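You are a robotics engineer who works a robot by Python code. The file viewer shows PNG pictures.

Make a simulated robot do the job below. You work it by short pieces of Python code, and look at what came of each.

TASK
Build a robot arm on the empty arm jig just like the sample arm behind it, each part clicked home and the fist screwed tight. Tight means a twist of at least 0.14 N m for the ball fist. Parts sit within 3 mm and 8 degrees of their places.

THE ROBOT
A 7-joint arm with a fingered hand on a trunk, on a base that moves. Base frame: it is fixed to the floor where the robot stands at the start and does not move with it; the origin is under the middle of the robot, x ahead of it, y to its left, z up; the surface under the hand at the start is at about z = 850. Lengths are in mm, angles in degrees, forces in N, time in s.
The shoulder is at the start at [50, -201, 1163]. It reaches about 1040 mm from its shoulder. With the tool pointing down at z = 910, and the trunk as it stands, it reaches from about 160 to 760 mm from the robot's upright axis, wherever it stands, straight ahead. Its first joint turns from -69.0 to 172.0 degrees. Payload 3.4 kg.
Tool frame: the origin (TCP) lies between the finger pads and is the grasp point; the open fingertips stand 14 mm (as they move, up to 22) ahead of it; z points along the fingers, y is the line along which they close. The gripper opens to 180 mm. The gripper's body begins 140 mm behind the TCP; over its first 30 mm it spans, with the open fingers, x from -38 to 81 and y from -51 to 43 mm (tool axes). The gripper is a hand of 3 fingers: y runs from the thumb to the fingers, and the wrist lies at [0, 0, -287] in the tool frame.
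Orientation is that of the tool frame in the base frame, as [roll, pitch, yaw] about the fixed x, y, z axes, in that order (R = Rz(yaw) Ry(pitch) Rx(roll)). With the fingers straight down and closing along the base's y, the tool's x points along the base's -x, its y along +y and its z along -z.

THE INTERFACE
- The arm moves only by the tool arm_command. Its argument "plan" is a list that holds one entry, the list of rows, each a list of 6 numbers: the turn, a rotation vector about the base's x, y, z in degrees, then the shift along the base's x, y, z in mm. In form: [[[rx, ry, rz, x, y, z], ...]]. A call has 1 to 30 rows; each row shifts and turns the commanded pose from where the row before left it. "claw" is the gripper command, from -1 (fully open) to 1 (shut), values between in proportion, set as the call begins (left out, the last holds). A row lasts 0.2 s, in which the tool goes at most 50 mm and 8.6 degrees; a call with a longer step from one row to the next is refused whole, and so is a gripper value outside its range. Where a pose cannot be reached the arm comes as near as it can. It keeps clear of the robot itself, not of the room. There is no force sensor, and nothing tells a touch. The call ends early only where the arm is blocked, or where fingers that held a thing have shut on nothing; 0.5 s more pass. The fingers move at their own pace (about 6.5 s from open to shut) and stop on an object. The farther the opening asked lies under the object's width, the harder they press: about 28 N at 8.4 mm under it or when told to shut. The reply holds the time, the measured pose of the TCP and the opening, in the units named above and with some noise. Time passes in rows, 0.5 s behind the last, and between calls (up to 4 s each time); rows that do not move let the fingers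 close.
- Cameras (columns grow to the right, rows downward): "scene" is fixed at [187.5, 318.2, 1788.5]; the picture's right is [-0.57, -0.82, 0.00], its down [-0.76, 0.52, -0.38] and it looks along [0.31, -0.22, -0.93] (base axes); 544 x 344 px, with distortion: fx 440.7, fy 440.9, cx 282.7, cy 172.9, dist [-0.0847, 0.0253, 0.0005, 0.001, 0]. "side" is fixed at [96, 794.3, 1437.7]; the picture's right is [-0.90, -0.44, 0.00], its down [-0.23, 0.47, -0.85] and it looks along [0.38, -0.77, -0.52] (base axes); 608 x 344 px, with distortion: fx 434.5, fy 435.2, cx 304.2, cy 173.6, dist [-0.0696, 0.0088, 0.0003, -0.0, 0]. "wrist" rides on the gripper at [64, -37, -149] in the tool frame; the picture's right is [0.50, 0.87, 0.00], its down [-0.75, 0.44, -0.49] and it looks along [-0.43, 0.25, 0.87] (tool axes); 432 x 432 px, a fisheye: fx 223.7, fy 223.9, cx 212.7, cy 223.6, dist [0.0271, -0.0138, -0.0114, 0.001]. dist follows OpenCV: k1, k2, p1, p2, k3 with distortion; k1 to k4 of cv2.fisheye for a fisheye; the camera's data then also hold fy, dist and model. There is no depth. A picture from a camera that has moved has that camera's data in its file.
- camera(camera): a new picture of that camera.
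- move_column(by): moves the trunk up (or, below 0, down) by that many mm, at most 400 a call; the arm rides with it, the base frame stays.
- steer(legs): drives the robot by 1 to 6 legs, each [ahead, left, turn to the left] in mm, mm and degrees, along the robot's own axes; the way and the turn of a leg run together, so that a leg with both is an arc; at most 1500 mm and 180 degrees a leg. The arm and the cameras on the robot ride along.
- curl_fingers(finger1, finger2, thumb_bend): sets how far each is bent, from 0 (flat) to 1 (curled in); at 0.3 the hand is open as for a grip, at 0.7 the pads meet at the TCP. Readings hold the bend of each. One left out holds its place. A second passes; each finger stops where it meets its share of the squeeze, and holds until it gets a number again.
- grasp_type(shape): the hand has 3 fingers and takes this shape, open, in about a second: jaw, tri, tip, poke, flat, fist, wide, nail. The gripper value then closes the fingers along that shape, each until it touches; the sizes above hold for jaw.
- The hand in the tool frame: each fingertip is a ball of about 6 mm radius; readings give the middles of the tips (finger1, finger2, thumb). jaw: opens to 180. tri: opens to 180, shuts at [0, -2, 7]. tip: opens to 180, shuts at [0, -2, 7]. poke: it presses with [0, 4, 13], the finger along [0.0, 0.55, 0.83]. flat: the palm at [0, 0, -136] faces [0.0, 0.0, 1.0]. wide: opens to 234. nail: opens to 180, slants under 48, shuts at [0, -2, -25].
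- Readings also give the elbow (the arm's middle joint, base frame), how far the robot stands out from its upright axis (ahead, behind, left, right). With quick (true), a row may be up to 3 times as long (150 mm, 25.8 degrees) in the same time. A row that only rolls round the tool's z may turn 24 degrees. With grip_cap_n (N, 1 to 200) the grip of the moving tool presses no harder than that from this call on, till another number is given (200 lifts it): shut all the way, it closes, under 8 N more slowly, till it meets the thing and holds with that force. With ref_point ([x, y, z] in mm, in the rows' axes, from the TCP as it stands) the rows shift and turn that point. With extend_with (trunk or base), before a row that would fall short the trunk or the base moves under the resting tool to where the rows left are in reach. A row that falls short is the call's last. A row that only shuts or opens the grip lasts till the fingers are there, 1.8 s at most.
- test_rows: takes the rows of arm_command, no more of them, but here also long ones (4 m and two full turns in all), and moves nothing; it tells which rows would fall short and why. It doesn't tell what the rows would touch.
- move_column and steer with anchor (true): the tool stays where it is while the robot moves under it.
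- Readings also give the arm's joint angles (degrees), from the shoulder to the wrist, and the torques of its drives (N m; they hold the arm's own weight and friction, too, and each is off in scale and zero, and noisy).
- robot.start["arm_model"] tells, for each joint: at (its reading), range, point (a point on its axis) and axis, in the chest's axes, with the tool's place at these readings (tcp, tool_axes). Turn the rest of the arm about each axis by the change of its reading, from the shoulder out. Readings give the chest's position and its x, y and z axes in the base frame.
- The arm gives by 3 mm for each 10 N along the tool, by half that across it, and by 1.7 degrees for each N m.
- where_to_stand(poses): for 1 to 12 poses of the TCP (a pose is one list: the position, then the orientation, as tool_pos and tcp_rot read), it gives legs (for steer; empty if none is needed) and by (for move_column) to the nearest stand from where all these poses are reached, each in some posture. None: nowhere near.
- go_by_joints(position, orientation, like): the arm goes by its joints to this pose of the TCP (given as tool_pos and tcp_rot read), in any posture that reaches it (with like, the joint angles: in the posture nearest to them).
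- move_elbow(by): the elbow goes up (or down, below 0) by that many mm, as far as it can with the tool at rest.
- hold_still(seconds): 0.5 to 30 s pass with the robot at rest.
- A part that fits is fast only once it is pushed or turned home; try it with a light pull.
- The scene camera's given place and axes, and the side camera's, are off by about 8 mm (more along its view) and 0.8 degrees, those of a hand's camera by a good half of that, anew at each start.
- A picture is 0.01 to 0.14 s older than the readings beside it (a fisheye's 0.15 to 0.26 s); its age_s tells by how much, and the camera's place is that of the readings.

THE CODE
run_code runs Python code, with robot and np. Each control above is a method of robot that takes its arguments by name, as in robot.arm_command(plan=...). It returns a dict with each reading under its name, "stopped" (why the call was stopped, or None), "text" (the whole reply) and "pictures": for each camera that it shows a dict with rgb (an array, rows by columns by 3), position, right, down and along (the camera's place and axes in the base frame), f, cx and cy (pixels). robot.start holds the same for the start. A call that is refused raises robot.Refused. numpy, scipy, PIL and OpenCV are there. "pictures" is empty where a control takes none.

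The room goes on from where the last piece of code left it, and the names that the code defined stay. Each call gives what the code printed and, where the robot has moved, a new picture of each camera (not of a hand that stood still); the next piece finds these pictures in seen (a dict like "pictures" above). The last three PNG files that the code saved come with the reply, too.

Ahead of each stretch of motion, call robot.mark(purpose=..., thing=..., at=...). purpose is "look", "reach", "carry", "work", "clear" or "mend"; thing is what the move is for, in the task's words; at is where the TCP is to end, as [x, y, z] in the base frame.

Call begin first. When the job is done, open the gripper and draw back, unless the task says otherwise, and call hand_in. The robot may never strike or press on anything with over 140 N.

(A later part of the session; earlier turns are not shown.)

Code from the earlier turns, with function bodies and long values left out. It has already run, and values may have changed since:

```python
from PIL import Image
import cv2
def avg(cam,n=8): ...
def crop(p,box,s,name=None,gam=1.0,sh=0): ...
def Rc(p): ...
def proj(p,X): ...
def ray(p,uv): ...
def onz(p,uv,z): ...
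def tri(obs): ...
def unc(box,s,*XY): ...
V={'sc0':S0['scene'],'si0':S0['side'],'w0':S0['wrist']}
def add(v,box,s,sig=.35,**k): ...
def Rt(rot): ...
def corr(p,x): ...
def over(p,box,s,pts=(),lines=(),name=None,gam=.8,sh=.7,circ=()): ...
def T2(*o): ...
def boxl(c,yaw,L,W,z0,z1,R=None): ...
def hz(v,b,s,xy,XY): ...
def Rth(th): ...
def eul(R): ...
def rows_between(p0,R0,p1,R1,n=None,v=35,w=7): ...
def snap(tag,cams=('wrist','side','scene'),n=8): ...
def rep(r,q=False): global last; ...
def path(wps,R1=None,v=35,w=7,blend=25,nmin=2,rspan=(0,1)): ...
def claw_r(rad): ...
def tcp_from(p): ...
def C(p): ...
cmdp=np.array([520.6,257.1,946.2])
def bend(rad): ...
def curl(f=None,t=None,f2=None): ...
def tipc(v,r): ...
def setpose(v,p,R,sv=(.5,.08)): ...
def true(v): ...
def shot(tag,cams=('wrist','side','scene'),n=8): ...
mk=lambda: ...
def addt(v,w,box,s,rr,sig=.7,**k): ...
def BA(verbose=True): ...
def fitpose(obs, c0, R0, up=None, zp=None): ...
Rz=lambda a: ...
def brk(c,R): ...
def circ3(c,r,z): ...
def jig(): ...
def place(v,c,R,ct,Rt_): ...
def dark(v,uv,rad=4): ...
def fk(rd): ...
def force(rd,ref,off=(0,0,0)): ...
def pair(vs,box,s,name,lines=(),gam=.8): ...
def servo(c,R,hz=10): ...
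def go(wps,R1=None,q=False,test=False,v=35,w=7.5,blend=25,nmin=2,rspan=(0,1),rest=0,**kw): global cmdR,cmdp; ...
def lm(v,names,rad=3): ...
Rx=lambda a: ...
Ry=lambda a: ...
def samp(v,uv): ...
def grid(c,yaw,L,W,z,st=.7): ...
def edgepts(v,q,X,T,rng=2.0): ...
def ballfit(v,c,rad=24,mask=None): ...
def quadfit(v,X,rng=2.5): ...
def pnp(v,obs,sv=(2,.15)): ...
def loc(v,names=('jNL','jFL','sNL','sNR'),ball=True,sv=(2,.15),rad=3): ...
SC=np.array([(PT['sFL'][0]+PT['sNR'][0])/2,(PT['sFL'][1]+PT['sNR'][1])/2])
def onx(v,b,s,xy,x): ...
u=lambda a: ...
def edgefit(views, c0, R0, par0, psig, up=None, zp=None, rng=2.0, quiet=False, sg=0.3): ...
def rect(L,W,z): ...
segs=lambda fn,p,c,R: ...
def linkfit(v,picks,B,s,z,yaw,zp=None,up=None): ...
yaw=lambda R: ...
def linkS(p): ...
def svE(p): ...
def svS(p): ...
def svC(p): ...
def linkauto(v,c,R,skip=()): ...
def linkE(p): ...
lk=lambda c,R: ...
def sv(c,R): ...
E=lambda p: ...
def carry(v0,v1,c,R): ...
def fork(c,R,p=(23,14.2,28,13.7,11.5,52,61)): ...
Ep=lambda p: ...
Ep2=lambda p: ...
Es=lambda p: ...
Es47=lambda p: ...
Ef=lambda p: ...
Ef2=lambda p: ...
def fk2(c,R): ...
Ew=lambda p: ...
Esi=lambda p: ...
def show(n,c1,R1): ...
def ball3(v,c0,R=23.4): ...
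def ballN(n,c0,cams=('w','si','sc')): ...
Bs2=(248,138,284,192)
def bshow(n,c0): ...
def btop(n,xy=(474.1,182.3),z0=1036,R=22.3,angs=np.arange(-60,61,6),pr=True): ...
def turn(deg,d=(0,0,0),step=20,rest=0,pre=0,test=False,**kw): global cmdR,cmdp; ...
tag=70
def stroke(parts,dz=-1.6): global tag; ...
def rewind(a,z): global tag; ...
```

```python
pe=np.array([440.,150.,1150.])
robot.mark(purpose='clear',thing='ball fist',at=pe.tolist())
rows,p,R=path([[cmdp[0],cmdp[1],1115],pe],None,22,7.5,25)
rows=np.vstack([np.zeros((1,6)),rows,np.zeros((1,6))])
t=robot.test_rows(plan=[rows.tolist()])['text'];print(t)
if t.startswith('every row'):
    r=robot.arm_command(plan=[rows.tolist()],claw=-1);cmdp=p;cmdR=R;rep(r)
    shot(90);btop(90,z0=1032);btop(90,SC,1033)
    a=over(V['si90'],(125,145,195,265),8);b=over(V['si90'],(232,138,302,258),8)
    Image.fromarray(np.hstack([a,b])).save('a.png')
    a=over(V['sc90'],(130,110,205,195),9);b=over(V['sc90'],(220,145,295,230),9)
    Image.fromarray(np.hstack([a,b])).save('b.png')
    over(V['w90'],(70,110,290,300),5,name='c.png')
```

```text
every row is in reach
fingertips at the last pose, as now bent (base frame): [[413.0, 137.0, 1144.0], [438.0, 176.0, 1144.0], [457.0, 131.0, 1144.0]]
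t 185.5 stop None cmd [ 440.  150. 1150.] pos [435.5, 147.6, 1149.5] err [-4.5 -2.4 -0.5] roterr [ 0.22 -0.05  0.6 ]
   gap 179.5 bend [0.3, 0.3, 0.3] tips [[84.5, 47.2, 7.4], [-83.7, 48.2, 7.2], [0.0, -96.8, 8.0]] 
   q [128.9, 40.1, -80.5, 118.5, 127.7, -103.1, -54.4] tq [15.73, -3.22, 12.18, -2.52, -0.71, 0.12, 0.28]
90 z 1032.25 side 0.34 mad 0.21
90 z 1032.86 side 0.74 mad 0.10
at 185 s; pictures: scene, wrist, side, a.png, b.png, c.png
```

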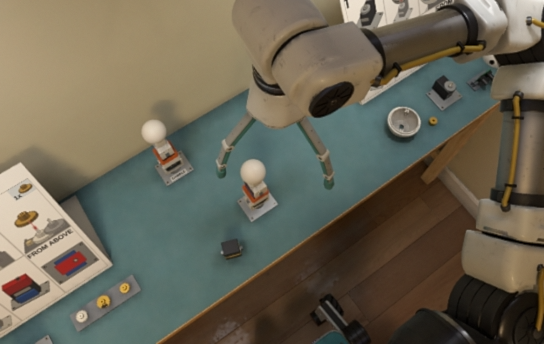

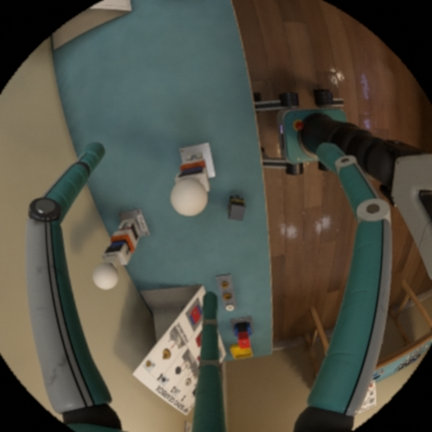

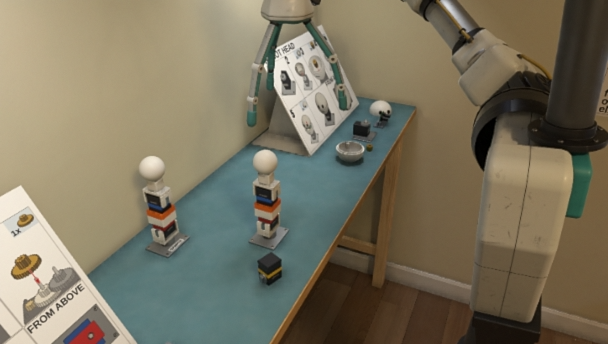

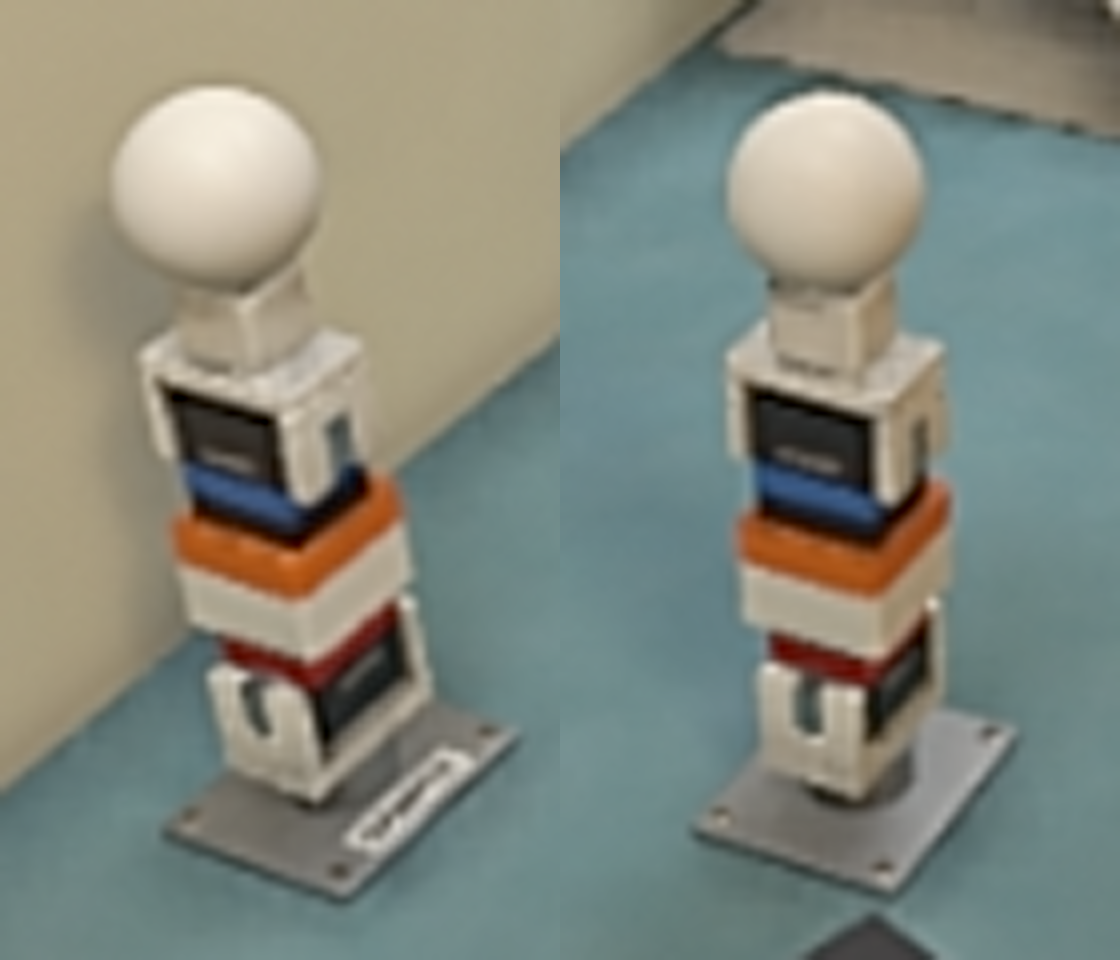

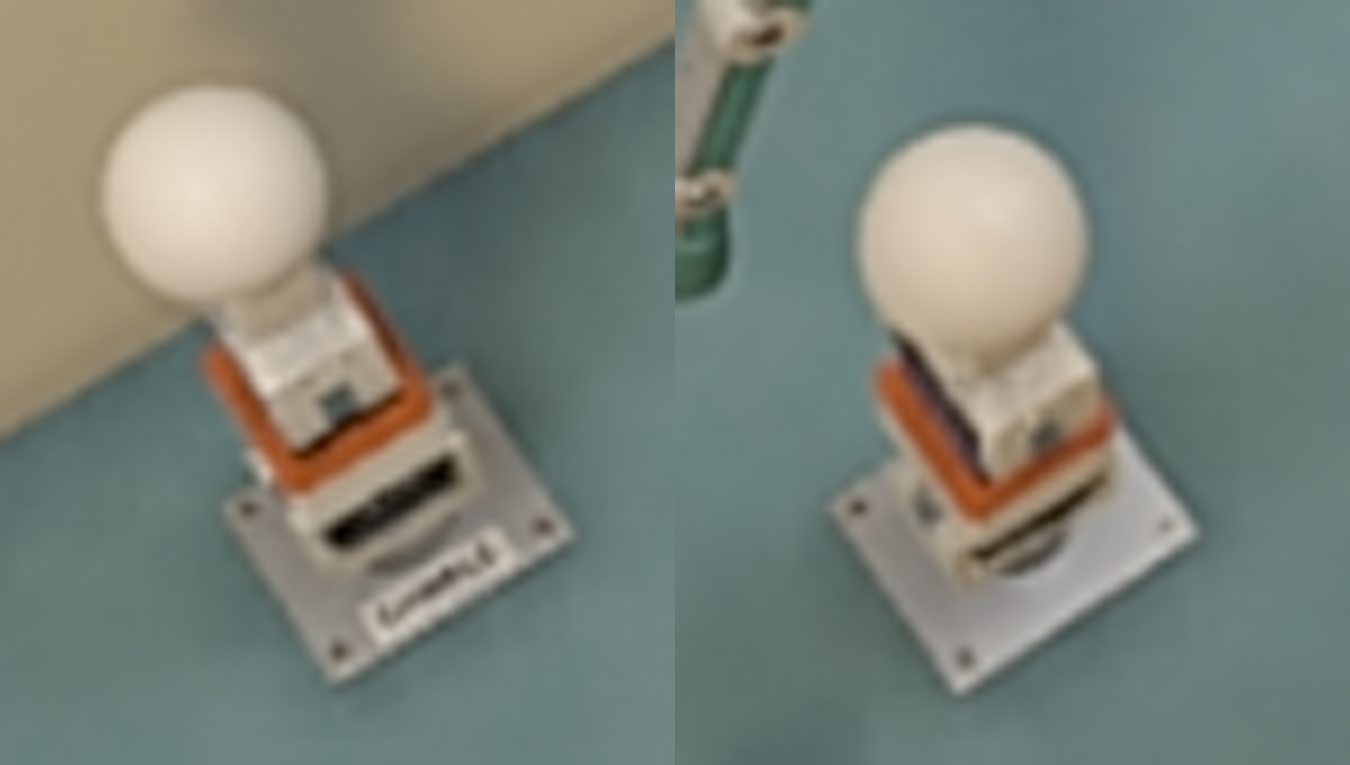

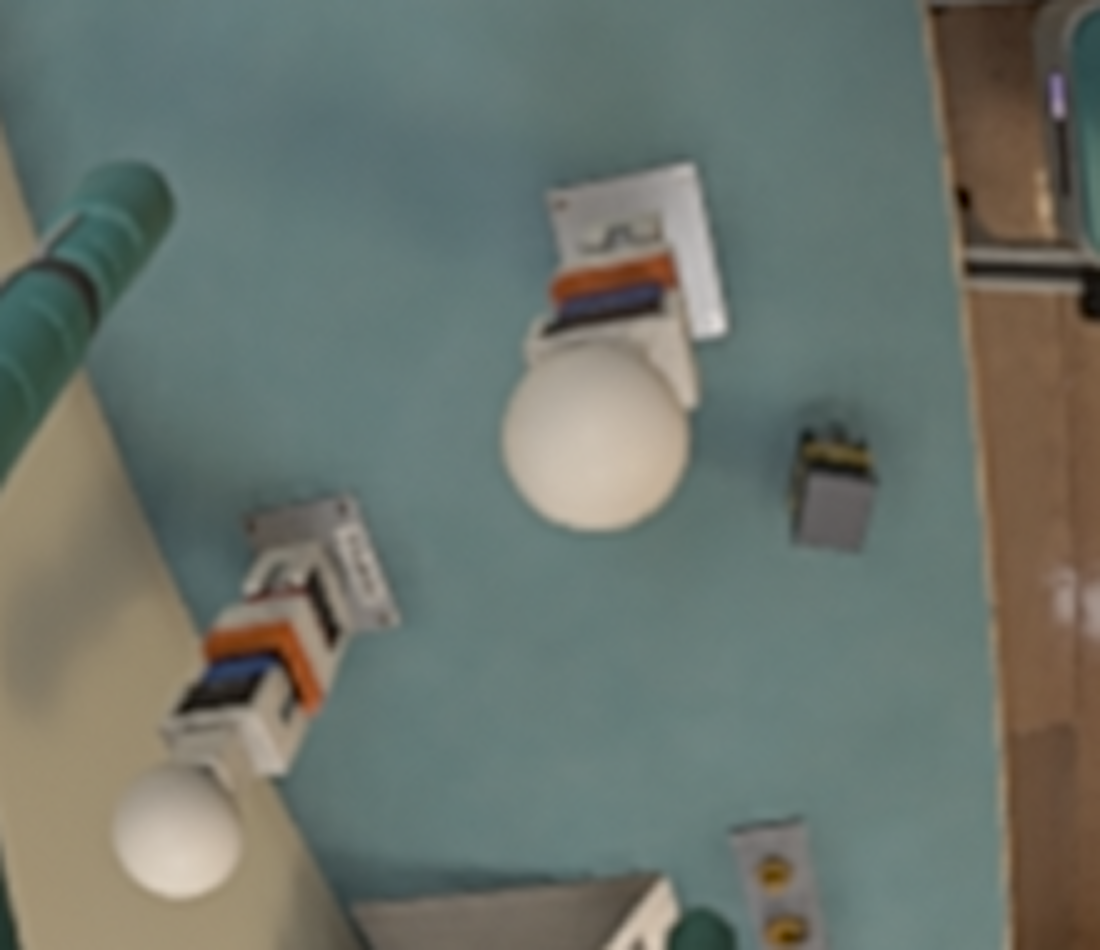

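```python
S0=robot.start['pictures']
for k,n,f in(('scene','sc90','a.png'),('side','si90','b.png')):
    im=np.vstack([S0[k]['rgb'],V[n]['rgb']]).astype(np.uint8)
    Image.fromarray(cv2.resize(im,None,fx=1.8,fy=1.8,interpolation=cv2.INTER_CUBIC)).save(f)
```

```text
at 185 s; pictures: a.png, b.png
```

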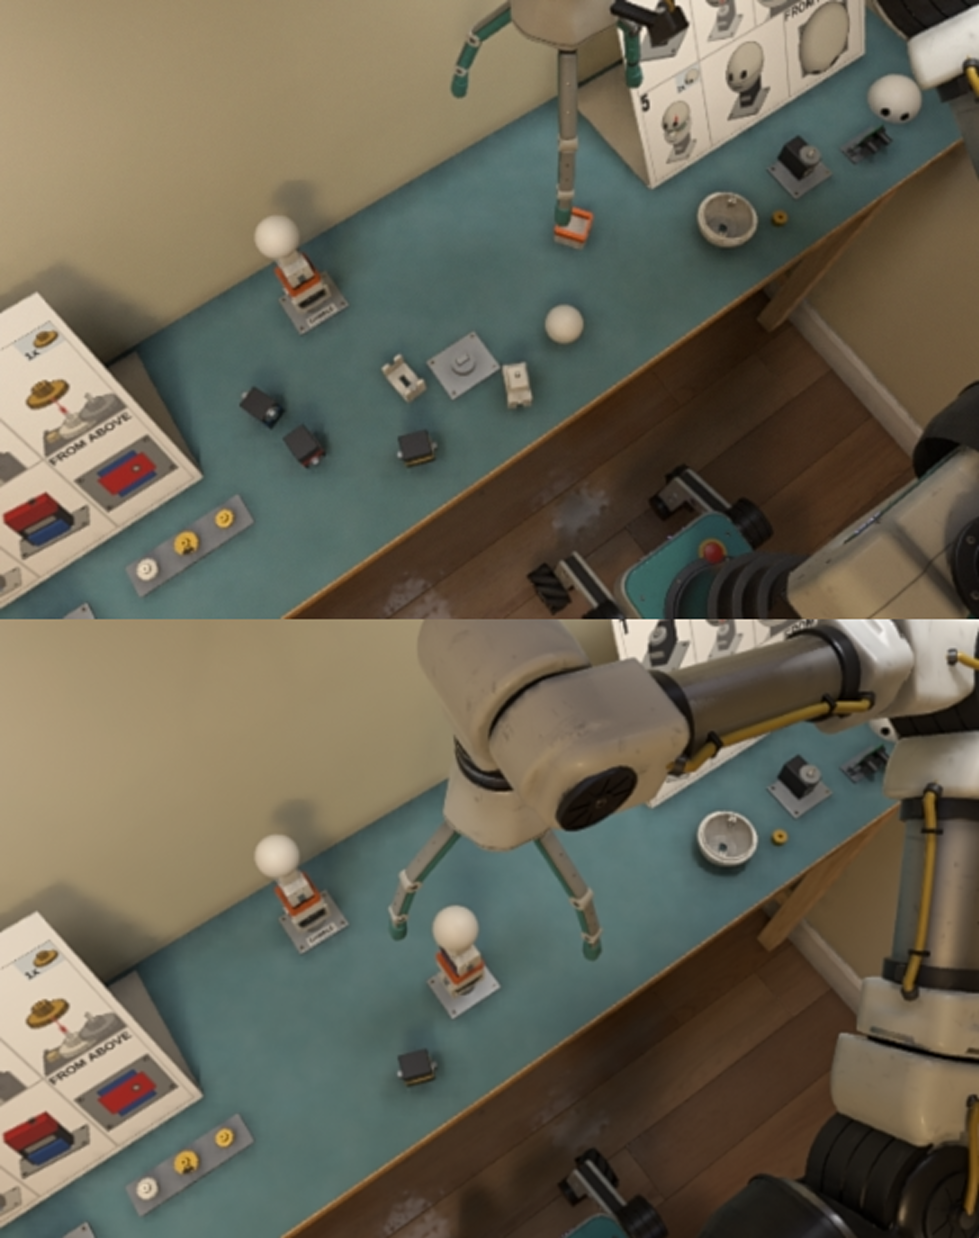

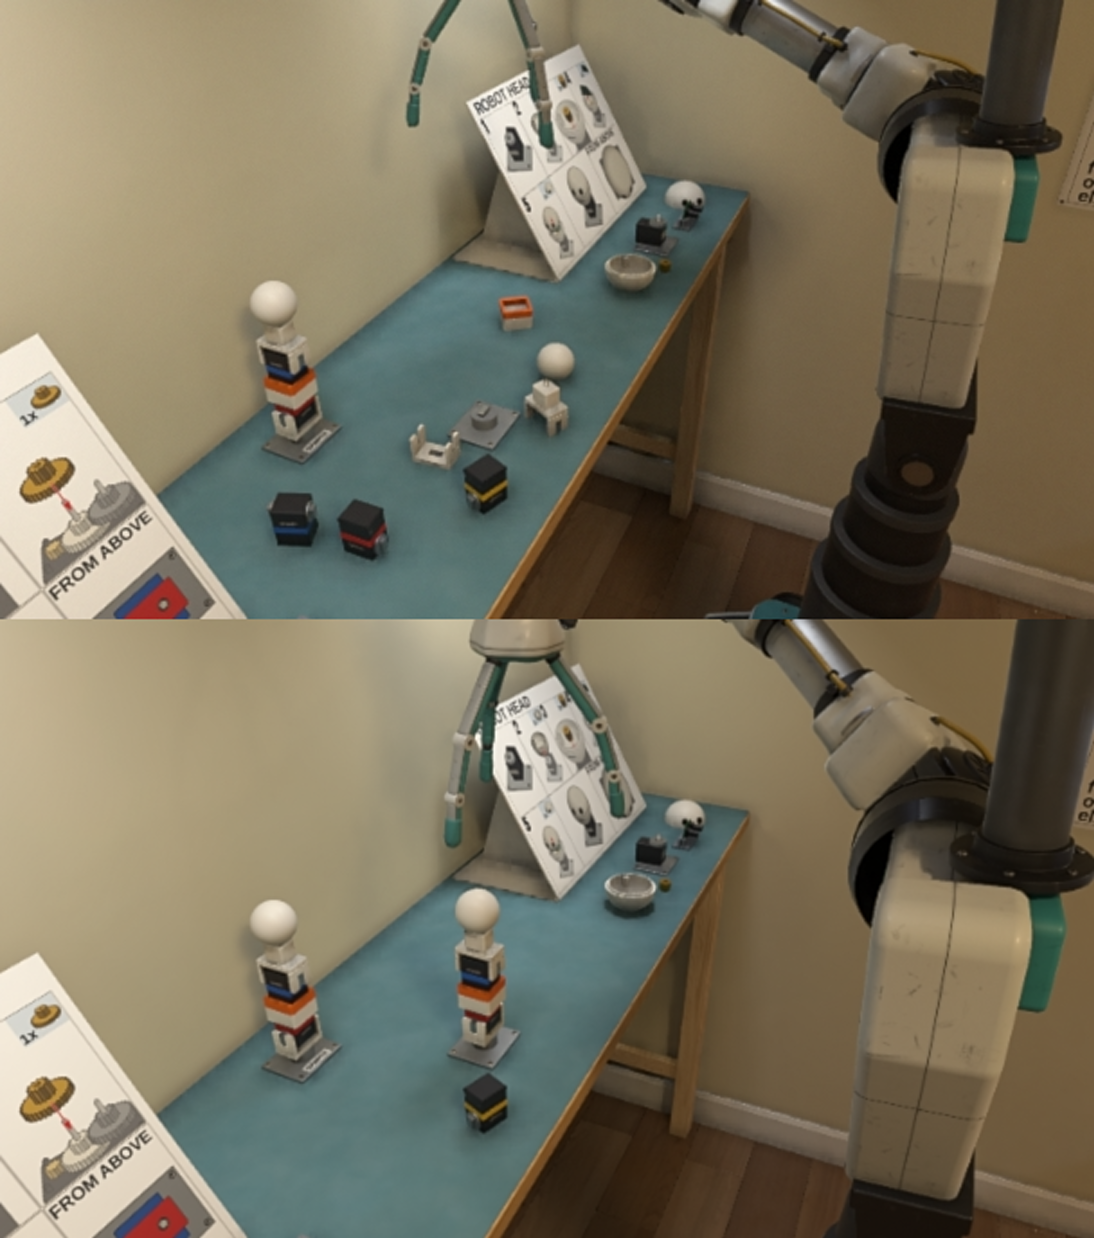

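Request:
hand_in()

```text
Handed in.
```

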